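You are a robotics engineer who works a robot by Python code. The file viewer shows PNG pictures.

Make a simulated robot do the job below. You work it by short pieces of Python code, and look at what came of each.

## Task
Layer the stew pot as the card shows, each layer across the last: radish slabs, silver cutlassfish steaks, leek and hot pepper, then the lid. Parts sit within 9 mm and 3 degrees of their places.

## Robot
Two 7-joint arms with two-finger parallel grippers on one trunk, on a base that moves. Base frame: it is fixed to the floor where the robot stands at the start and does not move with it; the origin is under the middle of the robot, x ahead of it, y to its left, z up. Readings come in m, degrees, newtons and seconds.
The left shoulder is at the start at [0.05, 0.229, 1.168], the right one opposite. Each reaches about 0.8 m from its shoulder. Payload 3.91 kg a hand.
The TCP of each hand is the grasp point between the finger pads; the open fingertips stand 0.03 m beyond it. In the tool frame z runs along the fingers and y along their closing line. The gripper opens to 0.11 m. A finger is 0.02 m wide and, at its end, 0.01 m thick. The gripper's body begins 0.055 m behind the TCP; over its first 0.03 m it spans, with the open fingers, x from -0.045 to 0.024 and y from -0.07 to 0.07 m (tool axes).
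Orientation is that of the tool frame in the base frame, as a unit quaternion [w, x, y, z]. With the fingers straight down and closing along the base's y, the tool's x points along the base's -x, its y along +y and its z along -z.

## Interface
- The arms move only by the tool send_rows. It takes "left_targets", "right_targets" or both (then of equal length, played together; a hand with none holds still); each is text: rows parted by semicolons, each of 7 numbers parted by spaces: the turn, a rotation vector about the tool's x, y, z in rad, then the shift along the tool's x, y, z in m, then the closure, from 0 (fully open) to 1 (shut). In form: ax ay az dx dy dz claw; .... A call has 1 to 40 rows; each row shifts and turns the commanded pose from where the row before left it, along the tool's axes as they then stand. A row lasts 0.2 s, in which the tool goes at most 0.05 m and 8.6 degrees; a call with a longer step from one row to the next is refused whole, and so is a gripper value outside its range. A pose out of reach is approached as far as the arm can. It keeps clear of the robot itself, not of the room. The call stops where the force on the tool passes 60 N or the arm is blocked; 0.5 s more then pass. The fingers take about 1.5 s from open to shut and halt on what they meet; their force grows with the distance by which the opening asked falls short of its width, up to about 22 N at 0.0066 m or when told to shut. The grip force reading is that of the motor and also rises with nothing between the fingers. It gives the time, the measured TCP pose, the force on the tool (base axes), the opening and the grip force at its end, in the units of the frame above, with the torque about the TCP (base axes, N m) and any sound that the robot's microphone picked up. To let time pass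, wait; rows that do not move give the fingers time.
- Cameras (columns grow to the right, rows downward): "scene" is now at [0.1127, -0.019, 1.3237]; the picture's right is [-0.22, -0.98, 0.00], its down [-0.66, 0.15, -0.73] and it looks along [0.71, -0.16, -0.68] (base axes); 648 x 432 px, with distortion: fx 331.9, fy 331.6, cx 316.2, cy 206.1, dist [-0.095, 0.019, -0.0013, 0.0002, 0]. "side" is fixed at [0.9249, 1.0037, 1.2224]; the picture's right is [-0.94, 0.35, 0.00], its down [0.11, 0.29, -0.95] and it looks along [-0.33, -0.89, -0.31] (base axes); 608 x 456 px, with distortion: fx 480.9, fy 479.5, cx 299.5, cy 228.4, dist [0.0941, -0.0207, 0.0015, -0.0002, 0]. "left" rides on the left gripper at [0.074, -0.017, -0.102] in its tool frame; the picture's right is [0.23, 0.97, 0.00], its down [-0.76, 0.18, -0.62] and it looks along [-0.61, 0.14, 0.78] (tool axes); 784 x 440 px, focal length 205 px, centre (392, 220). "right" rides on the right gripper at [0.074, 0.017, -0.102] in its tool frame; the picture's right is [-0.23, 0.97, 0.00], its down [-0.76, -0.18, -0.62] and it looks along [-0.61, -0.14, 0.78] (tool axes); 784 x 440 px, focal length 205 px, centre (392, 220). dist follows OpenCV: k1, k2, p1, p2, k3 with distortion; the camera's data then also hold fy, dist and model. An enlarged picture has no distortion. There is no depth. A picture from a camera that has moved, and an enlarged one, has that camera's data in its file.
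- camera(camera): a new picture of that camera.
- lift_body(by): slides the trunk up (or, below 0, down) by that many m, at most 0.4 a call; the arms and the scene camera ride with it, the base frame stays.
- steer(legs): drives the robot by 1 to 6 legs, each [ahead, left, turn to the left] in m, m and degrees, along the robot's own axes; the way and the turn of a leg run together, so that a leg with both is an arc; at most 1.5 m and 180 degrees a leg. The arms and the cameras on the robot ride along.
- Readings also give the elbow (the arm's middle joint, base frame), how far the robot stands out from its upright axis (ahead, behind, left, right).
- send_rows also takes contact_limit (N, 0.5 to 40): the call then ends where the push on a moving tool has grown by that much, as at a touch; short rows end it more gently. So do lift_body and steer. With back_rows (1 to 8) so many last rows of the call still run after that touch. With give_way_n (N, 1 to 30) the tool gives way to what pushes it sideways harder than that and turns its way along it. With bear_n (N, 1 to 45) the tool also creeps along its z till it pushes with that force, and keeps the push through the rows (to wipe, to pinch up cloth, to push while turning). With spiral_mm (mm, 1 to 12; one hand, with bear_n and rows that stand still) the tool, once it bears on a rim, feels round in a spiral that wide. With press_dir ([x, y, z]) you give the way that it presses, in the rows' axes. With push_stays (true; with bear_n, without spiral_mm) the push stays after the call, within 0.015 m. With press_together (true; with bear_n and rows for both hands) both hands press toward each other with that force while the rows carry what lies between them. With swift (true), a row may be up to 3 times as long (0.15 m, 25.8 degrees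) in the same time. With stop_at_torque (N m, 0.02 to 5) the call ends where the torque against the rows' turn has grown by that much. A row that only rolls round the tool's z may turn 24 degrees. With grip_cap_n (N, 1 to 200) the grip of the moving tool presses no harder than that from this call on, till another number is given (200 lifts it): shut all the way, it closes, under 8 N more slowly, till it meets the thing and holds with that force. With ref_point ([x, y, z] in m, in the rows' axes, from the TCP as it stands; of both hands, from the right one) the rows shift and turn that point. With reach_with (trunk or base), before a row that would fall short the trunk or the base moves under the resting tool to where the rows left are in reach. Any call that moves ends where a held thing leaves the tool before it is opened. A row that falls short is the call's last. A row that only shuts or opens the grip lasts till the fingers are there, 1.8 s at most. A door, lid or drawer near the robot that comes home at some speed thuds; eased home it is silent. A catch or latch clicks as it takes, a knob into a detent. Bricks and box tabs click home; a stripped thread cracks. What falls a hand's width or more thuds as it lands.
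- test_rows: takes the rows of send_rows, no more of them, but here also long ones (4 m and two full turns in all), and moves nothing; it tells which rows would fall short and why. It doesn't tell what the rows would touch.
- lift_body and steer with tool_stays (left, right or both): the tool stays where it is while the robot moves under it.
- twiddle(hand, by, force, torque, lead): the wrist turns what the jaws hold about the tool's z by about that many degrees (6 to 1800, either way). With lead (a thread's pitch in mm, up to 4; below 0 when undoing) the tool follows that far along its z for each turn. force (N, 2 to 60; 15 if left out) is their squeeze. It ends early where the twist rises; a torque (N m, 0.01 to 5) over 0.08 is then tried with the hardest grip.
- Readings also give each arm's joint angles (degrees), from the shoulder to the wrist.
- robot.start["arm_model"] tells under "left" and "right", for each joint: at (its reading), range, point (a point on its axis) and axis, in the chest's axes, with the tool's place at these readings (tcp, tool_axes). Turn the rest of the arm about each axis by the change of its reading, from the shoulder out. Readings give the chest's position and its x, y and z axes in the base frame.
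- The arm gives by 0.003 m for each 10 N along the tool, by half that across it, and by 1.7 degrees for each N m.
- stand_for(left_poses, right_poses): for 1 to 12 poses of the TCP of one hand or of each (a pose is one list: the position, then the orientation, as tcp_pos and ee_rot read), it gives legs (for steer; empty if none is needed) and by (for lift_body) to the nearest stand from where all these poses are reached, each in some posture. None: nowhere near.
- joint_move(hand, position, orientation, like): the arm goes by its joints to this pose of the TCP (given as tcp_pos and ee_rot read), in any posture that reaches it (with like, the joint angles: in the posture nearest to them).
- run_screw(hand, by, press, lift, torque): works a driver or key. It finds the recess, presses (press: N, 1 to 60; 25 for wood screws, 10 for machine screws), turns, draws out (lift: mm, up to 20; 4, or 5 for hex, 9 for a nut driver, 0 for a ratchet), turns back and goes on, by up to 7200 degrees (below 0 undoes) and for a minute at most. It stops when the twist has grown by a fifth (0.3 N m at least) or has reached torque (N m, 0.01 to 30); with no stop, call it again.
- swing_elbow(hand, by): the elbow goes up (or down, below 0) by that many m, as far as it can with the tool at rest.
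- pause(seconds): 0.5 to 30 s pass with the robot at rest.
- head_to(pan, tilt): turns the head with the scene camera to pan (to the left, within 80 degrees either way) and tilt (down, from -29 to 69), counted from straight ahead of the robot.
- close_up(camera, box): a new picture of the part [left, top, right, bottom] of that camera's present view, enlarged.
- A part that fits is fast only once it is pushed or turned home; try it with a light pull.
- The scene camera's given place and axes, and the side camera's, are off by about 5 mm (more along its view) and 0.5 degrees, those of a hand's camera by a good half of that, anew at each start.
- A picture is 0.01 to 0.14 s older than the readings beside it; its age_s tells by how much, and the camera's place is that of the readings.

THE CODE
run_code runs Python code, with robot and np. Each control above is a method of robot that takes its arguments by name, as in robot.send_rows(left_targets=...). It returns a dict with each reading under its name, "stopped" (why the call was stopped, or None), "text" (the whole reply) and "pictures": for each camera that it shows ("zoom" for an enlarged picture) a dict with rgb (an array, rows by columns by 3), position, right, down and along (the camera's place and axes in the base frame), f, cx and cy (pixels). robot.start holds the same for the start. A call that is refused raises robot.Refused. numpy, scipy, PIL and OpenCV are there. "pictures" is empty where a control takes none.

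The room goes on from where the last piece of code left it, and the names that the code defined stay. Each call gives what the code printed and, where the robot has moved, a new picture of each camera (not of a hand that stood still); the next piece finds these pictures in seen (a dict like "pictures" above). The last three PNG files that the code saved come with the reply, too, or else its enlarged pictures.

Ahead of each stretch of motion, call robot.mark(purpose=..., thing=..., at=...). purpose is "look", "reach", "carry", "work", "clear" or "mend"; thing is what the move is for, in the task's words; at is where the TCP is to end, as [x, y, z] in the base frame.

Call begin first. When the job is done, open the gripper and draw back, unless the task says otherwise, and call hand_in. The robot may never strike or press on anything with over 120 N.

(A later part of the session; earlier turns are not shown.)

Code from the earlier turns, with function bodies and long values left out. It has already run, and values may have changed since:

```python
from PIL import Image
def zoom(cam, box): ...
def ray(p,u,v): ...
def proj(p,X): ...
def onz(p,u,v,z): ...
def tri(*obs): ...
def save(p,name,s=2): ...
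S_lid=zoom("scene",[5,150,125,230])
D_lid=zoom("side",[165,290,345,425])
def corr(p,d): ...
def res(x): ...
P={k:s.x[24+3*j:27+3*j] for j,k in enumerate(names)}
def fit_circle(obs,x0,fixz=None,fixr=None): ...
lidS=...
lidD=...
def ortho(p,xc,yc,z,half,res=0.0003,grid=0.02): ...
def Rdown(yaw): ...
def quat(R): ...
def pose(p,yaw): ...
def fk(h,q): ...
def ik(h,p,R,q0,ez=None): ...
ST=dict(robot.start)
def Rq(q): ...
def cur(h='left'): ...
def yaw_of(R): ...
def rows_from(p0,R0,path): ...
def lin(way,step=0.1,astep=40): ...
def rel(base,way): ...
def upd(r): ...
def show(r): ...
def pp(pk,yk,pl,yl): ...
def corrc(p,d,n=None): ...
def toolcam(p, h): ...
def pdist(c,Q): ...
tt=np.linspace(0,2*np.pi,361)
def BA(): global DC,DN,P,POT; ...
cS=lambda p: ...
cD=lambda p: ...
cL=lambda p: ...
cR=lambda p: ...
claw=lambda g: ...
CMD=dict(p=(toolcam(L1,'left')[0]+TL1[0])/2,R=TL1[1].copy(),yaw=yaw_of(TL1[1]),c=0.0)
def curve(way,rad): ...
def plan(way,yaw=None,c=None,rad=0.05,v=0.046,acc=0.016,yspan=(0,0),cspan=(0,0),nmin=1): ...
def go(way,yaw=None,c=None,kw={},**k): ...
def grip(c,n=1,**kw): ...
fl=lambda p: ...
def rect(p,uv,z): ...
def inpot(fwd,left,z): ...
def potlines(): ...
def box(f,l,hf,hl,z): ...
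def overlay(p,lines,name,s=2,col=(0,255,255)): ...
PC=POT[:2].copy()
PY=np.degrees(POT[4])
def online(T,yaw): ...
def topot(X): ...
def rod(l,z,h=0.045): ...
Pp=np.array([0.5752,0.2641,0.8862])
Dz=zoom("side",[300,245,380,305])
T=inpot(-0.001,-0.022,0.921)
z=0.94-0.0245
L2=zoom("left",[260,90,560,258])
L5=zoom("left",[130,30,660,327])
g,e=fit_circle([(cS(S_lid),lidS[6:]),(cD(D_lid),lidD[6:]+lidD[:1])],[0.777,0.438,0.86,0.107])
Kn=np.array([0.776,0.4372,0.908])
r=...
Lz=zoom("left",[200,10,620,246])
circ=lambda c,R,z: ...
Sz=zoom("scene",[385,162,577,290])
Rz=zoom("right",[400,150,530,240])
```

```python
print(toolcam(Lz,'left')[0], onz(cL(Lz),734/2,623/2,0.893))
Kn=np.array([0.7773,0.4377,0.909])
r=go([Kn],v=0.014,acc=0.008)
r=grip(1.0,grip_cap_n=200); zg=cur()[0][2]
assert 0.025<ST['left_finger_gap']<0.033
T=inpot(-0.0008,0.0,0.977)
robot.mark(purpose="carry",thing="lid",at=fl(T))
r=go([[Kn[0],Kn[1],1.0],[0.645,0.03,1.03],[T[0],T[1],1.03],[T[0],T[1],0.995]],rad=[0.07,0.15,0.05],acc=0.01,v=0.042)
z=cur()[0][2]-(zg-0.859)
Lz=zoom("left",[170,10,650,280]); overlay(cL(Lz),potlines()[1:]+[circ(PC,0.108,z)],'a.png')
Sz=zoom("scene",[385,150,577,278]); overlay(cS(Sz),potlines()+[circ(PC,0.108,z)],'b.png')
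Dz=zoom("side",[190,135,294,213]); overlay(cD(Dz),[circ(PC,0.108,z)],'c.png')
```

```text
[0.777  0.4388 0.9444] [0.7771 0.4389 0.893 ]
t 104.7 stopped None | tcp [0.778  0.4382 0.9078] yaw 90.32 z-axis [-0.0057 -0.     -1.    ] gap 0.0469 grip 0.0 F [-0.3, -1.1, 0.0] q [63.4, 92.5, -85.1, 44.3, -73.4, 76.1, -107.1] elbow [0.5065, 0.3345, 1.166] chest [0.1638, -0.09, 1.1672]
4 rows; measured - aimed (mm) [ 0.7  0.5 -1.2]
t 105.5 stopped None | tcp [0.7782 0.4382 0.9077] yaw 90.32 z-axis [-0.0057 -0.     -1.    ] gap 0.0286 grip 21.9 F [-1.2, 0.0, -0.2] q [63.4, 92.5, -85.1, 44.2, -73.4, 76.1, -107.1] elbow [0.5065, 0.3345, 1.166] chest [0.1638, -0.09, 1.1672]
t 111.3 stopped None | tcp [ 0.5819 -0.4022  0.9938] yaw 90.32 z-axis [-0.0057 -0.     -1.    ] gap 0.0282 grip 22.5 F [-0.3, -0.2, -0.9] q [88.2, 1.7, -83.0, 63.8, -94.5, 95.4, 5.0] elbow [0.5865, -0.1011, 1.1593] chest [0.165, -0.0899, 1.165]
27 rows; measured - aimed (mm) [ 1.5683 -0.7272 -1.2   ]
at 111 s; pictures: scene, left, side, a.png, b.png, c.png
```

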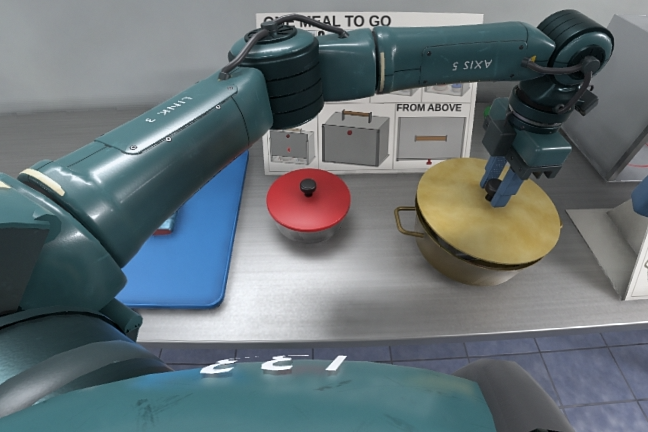

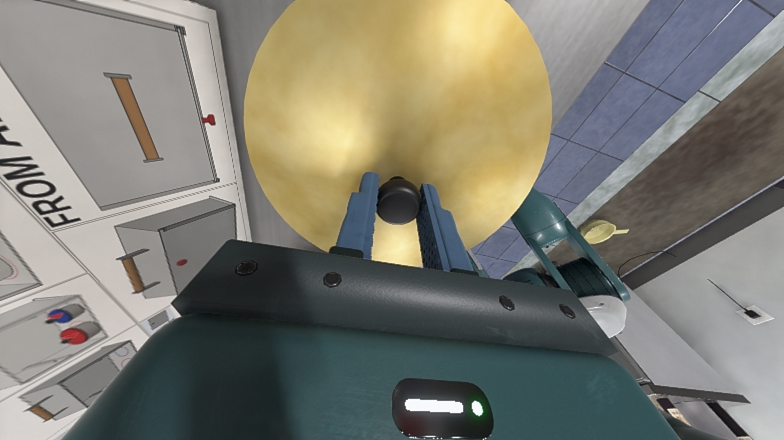

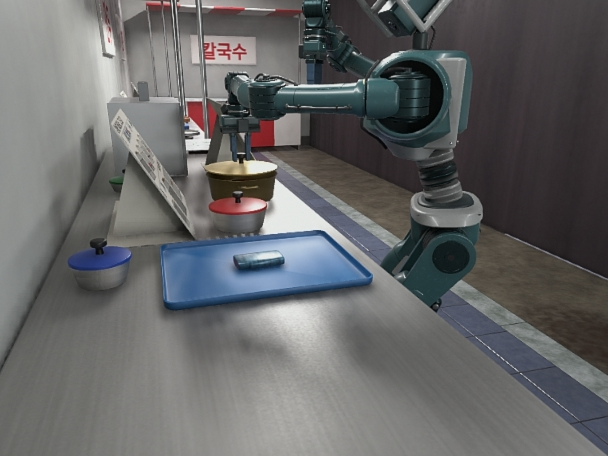

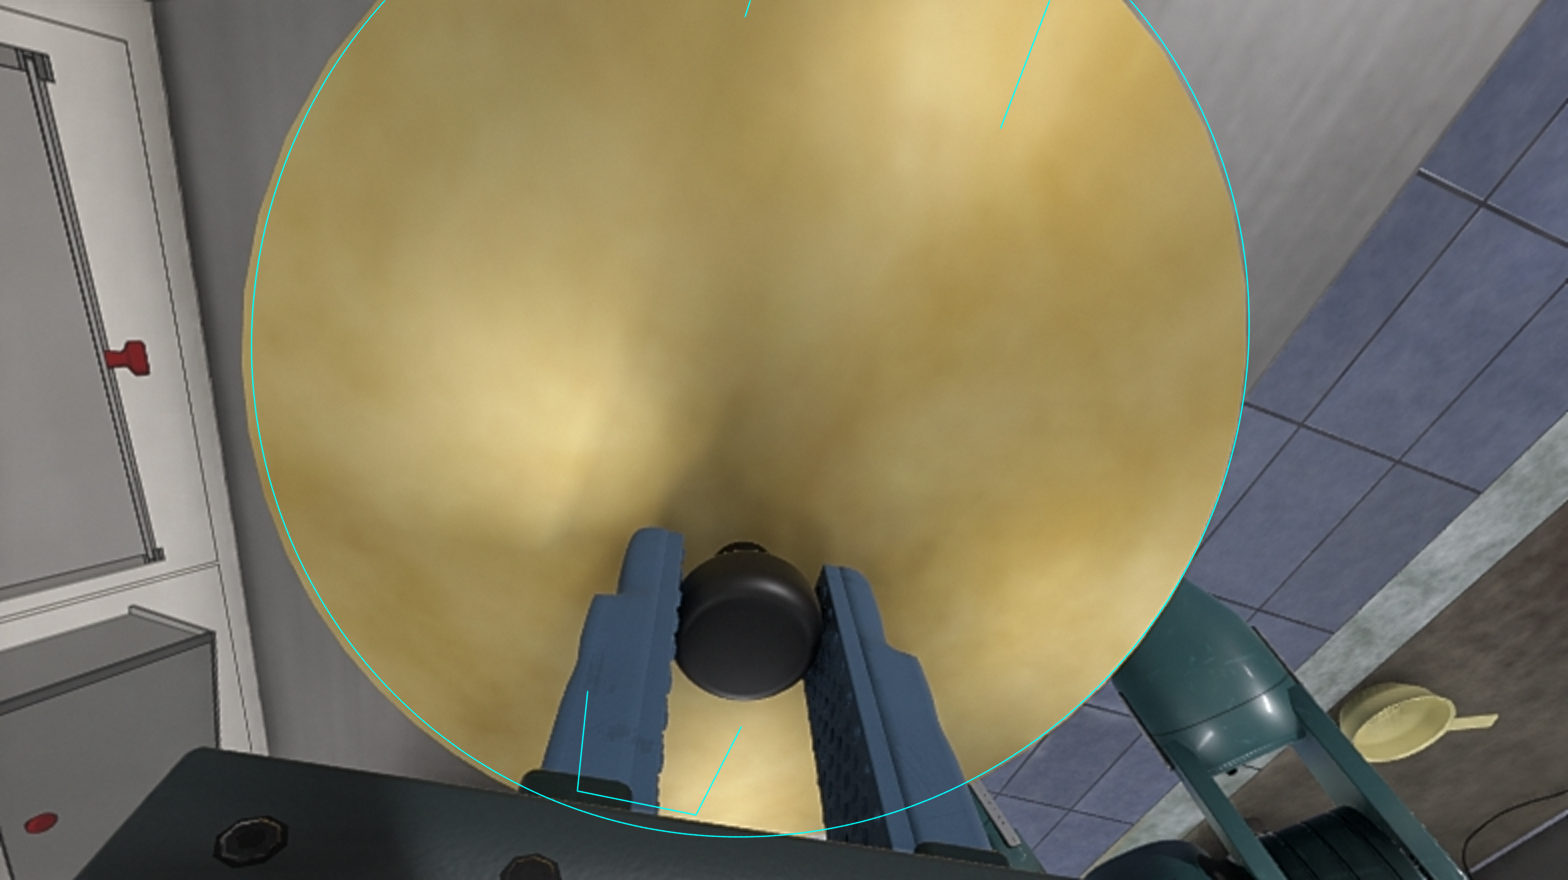

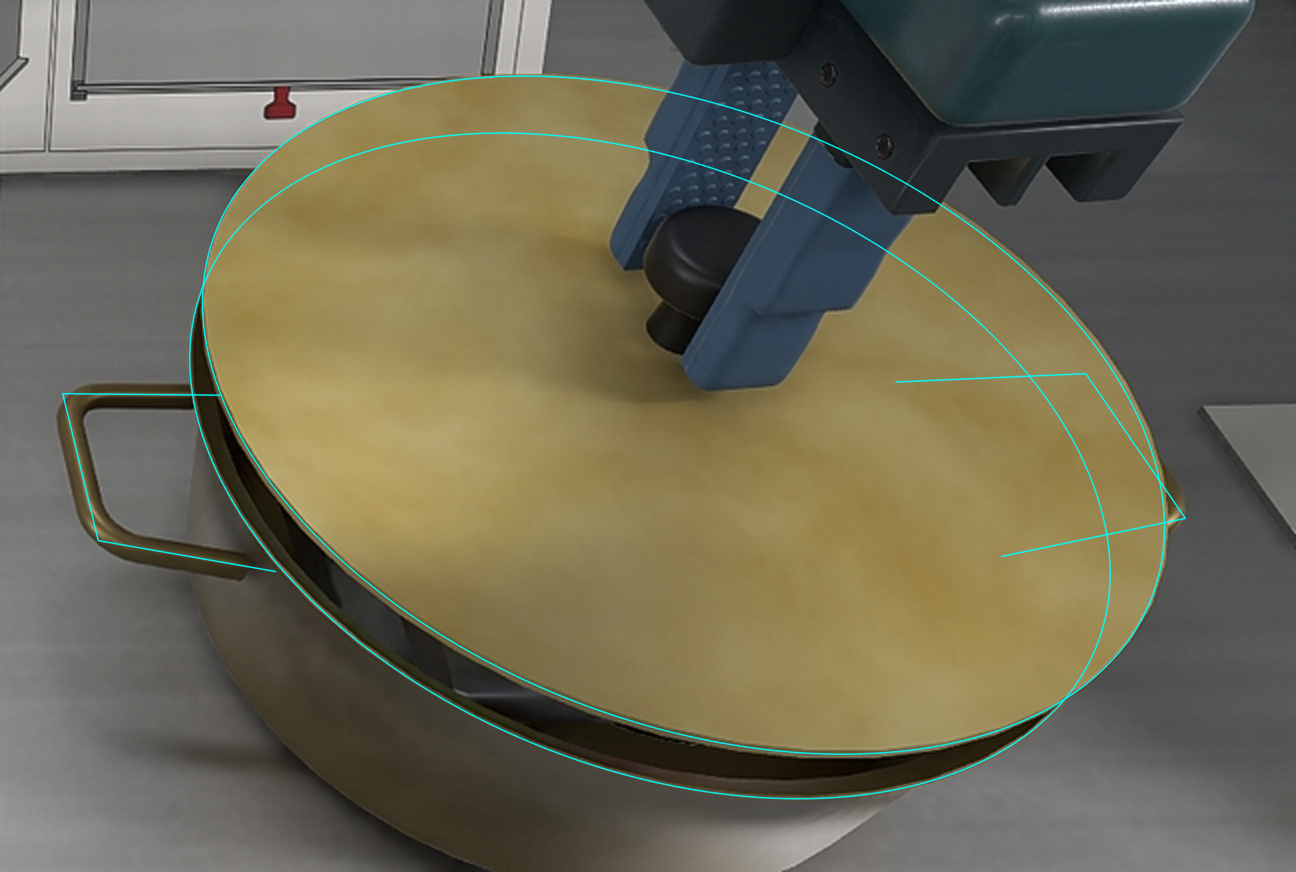

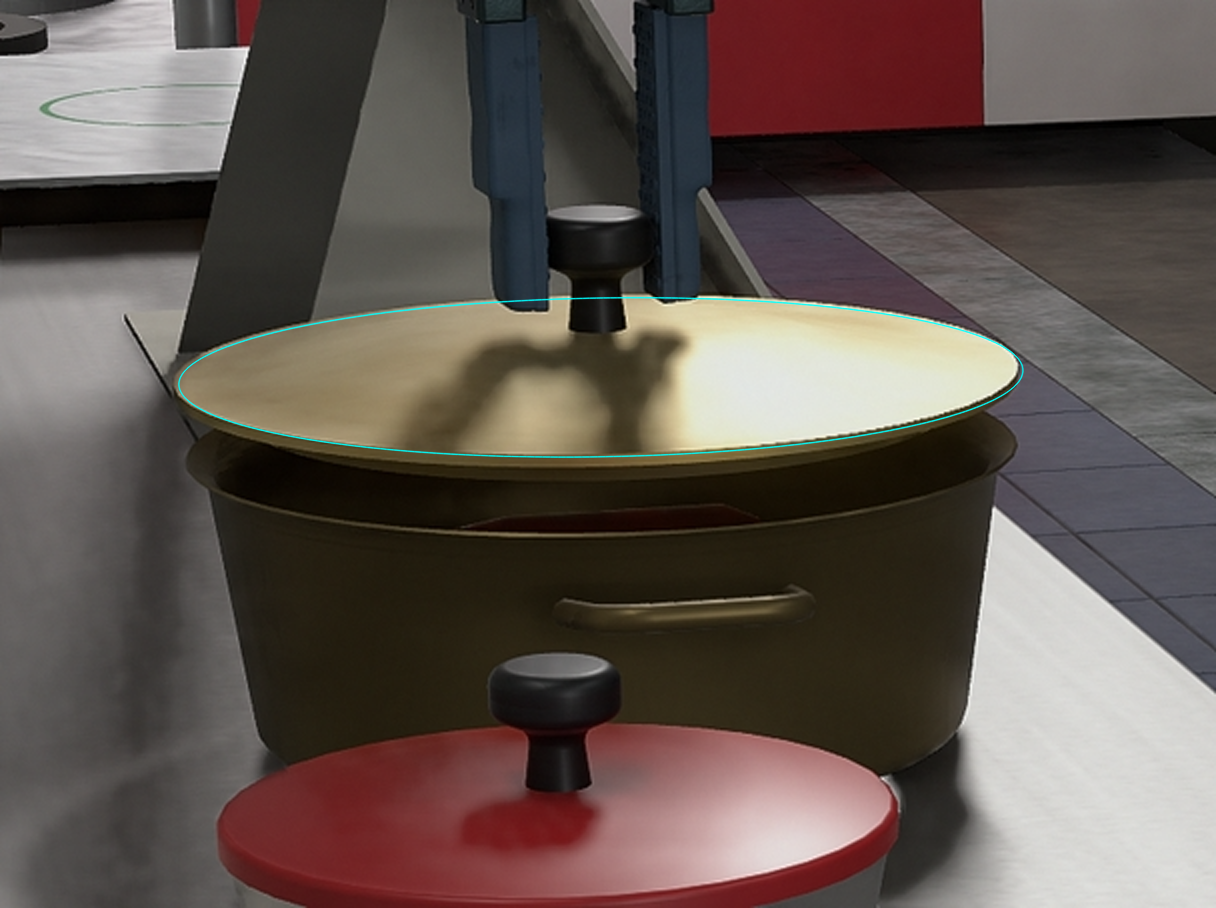

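```python
T=inpot(-0.0018,0.0,0.977)
robot.mark(purpose="carry",thing="lid",at=fl(T))
r=go([[T[0],T[1],0.988],[T[0],T[1],0.971]],rad=0.003,v=0.003,acc=0.002,kw=dict(contact_limit=7))
if r['stopped']: online(T,-270)
print(r['text'][:400])
Sz=zoom("scene",[385,150,577,278]); overlay(cS(Sz),potlines(),'b.png')
Dz=zoom("side",[190,135,294,213]); save(Dz,'c.png')
```

```text
t 113.8 stopped stopped in row 10 (left hand): the force on the tool changed by as much as was asked; the commanded pose now lies on the row's line, as far along as the tool got | tcp [ 0.5805 -0.4021  0.9762] yaw 90.32 z-axis [-0.0057 -0.     -1.    ] gap 0.0282 grip 21.4 F [0.7, -0.3, 0.7] q [86.6, 1.8, -84.0, 64.0, -95.4, 93.8, 5.0] elbow [0.5842, -0.1036, 1.1493] chest [0.1648, -0.0898, 1.1649]
10 rows; measured - aimed (mm) [ 1.1661 -0.6935  5.2   ]
t: 113.8
left_tcp_pos: [0.5805, -0.4021, 0.9762]
left_ee_rot: [0.002, 0.709, -0.705, -0.002]
left_contact_force: [0.7, -0.3, 0.7]
left_torque: [-0.03, 0.03, -0.02]
left_finger_gap: 0.0282
left_grasp_force: 21.4
left_joint angles: [86.6, 1.8, -84.0, 64.0, -95.4, 93.8, 5.0]
left_elbow: [0.5842, -0.1036, 1.1493]
right_tcp_pos: [0.3531, -0.388, 1.1943]
right_ee_rot: [-0.001, 0.284, 0.959, 0.0]
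right_c
at 114 s; pictures: scene, left, side, b.png, c.png
```

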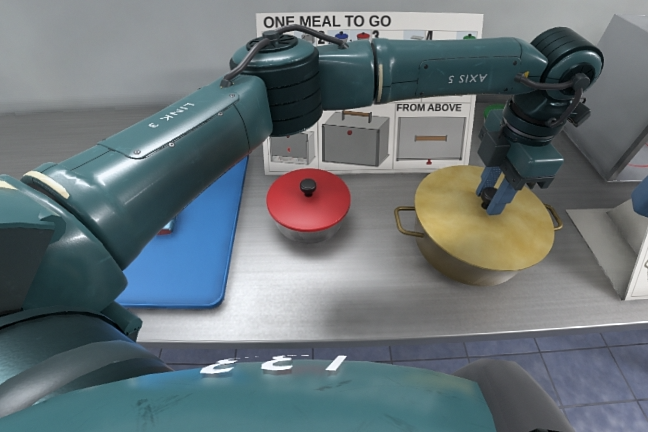

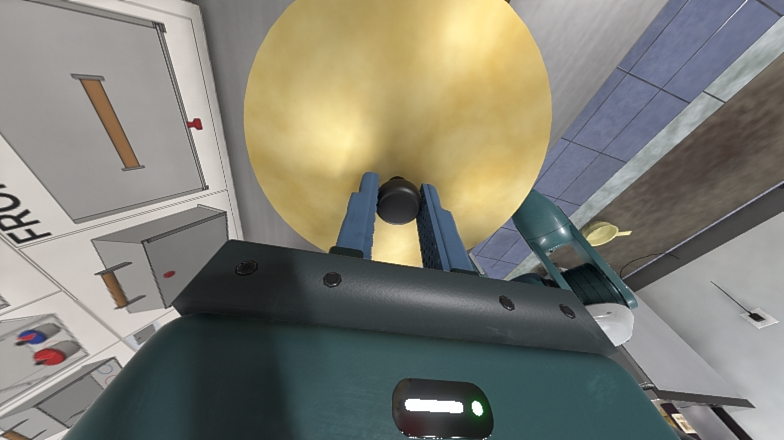

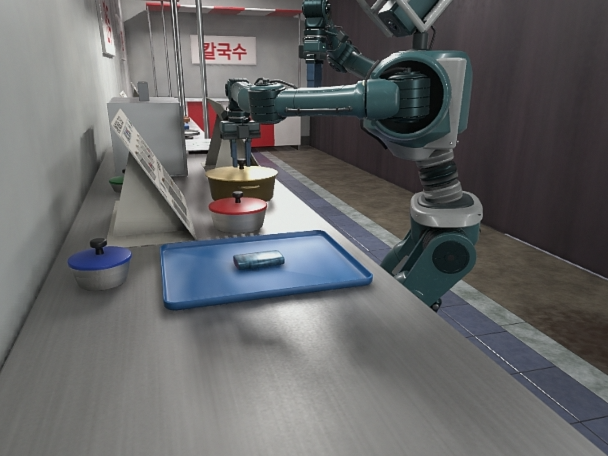

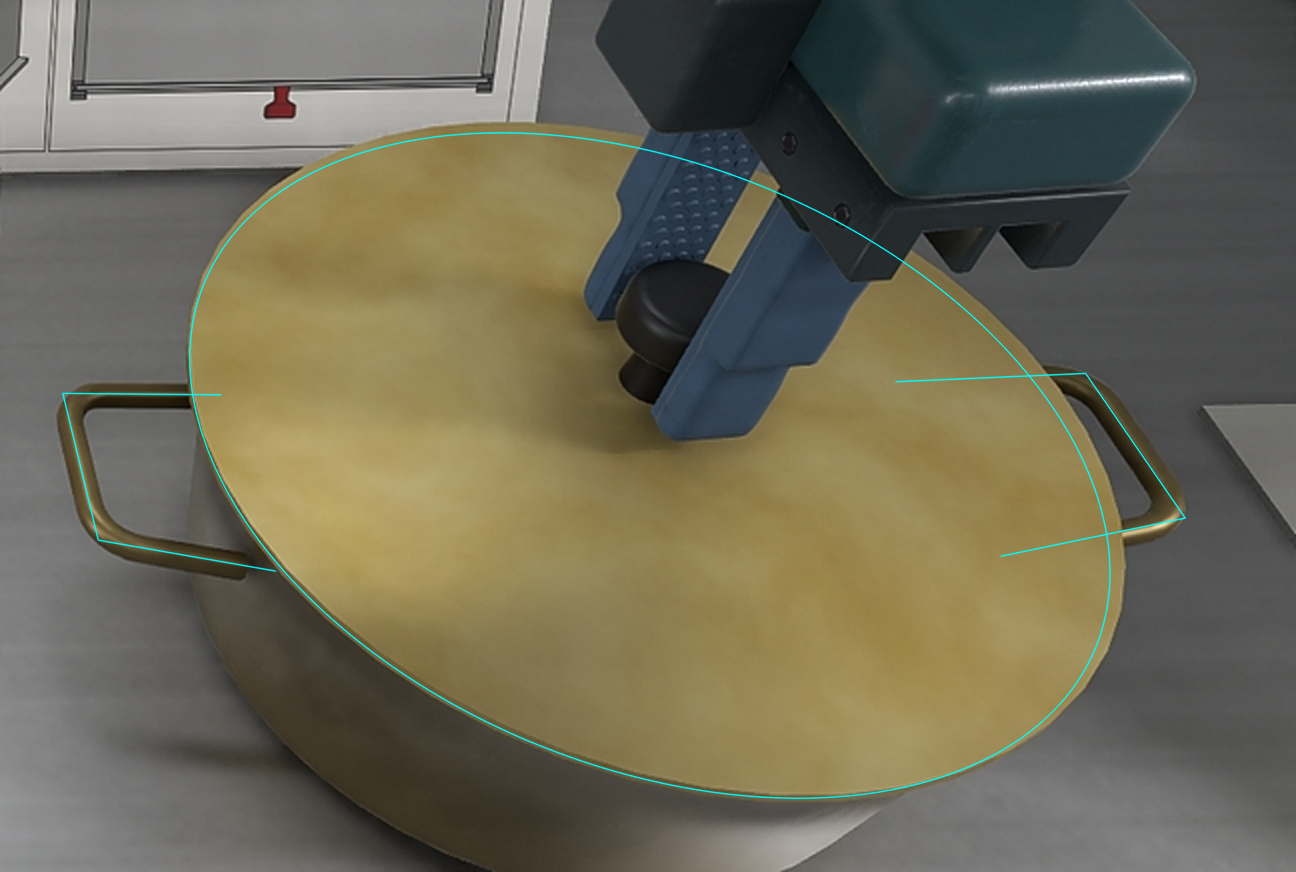

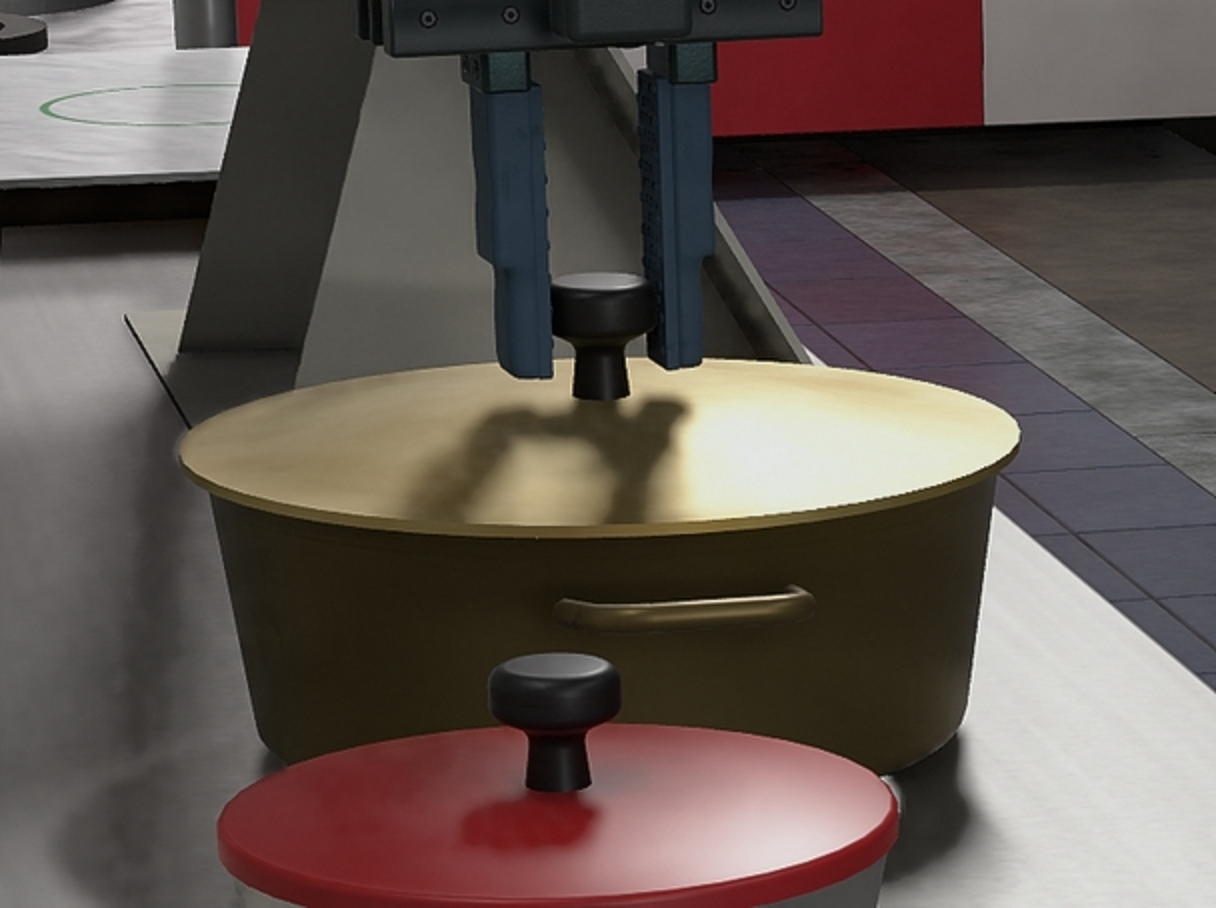

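```python
E=[0.58,-0.24,1.09]
robot.mark(purpose="clear",thing="lid",at=E)
r=grip(claw(0.05))
r=go([[T[0],T[1],1.07],E],c=0.0,rad=0.05,cspan=(0,0.08),acc=0.012)
Sz=zoom("scene",[385,150,577,278]); overlay(cS(Sz),potlines()[1:]+[circ(PC,0.108,0.9275)],'b.png',1)
Dz=zoom("side",[190,135,294,213]); save(Dz,'c.png')
```

```text
t 114.6 stopped None | tcp [ 0.5805 -0.4021  0.9762] yaw 90.32 z-axis [-0.0057 -0.     -1.    ] gap 0.0502 grip 0.1 F [0.1, 0.8, 0.0] q [86.6, 1.8, -84.0, 64.0, -95.4, 93.8, 5.0] elbow [0.5842, -0.1036, 1.1493] chest [0.1649, -0.0899, 1.165]
t 116.8 stopped None | tcp [ 0.5811 -0.2381  1.0903] yaw 89.84 z-axis [-0.0028 -0.0085 -1.    ] gap 0.1095 grip 0.1 F [-0.4, -0.1, 0.3] q [100.2, 31.4, -81.5, 101.4, -78.5, 101.3, 14.7] elbow [0.6375, 0.0509, 1.2178] chest [0.1649, -0.0898, 1.1646]
9 rows; measured - aimed (mm) [1.1 1.9 0.3]
at 117 s; pictures: scene, left, side, b.png, c.png
```

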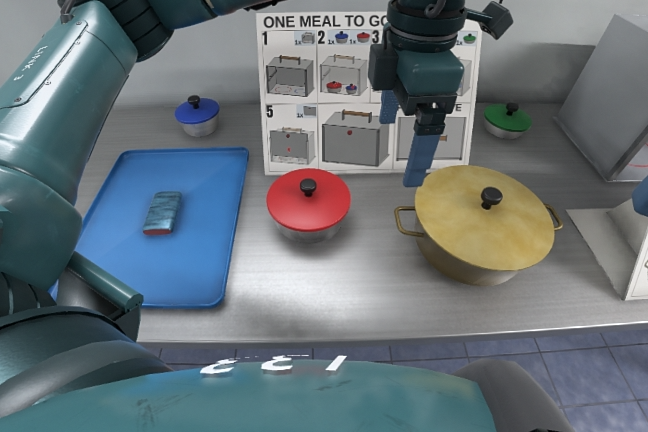

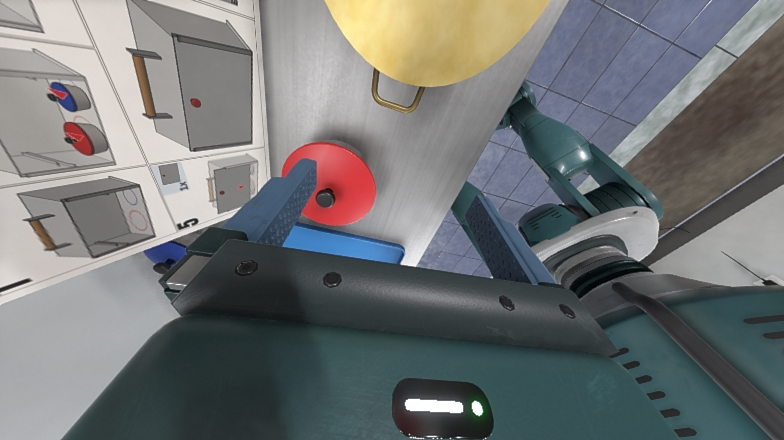

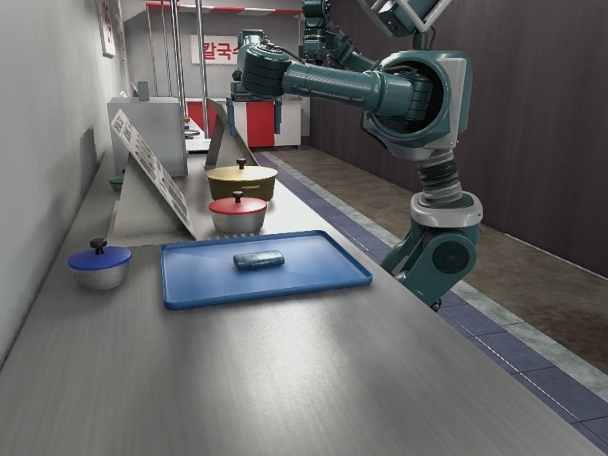

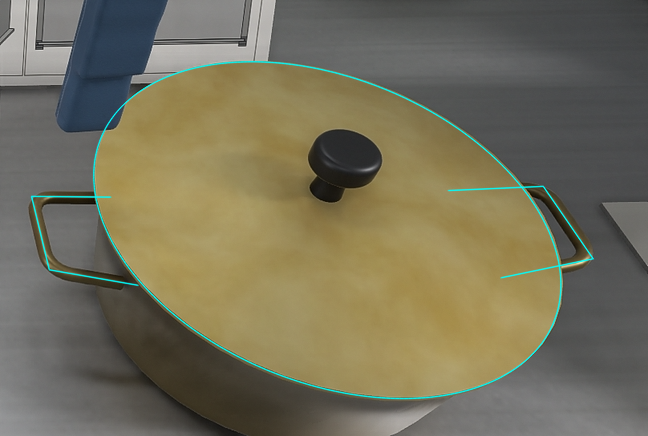

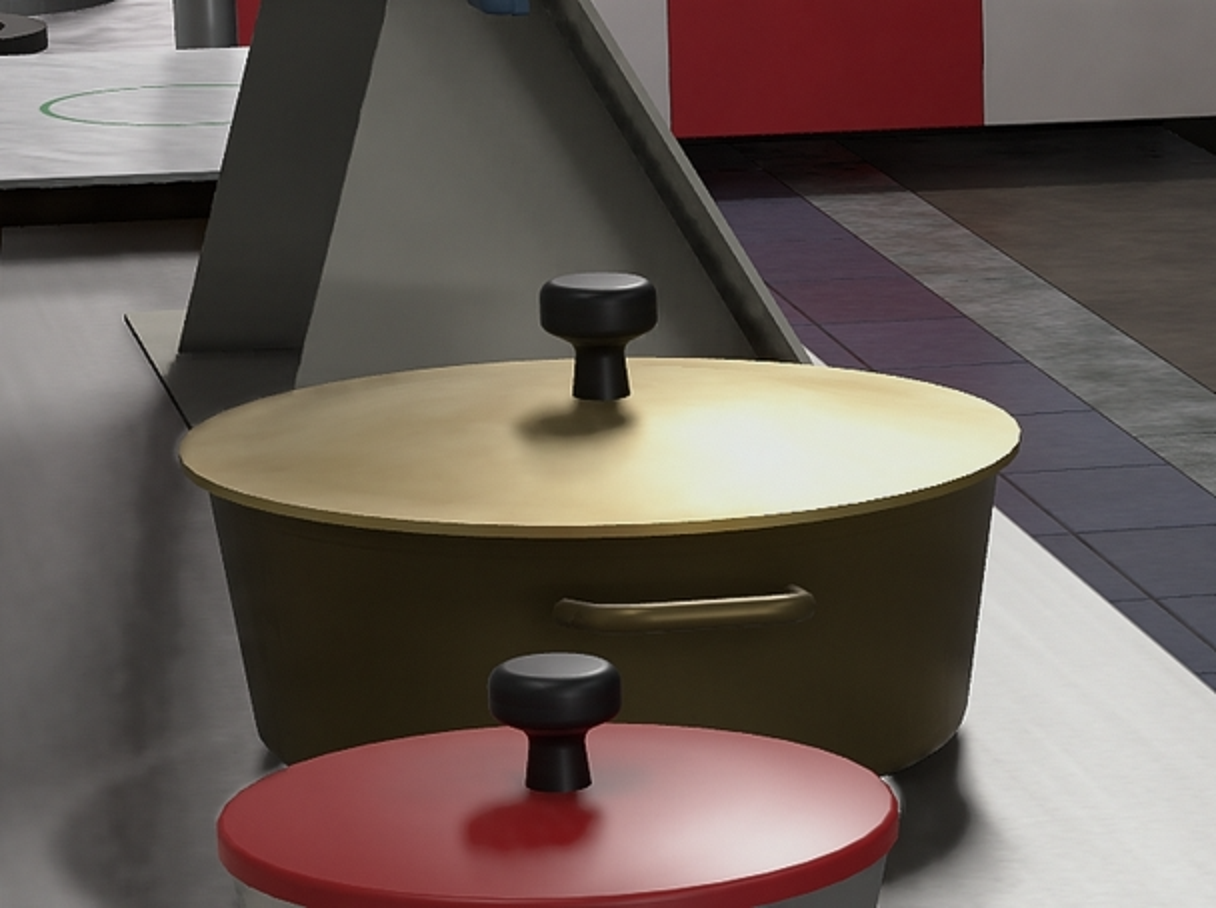

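Request:
hand_in()

```text
Handed in.
```

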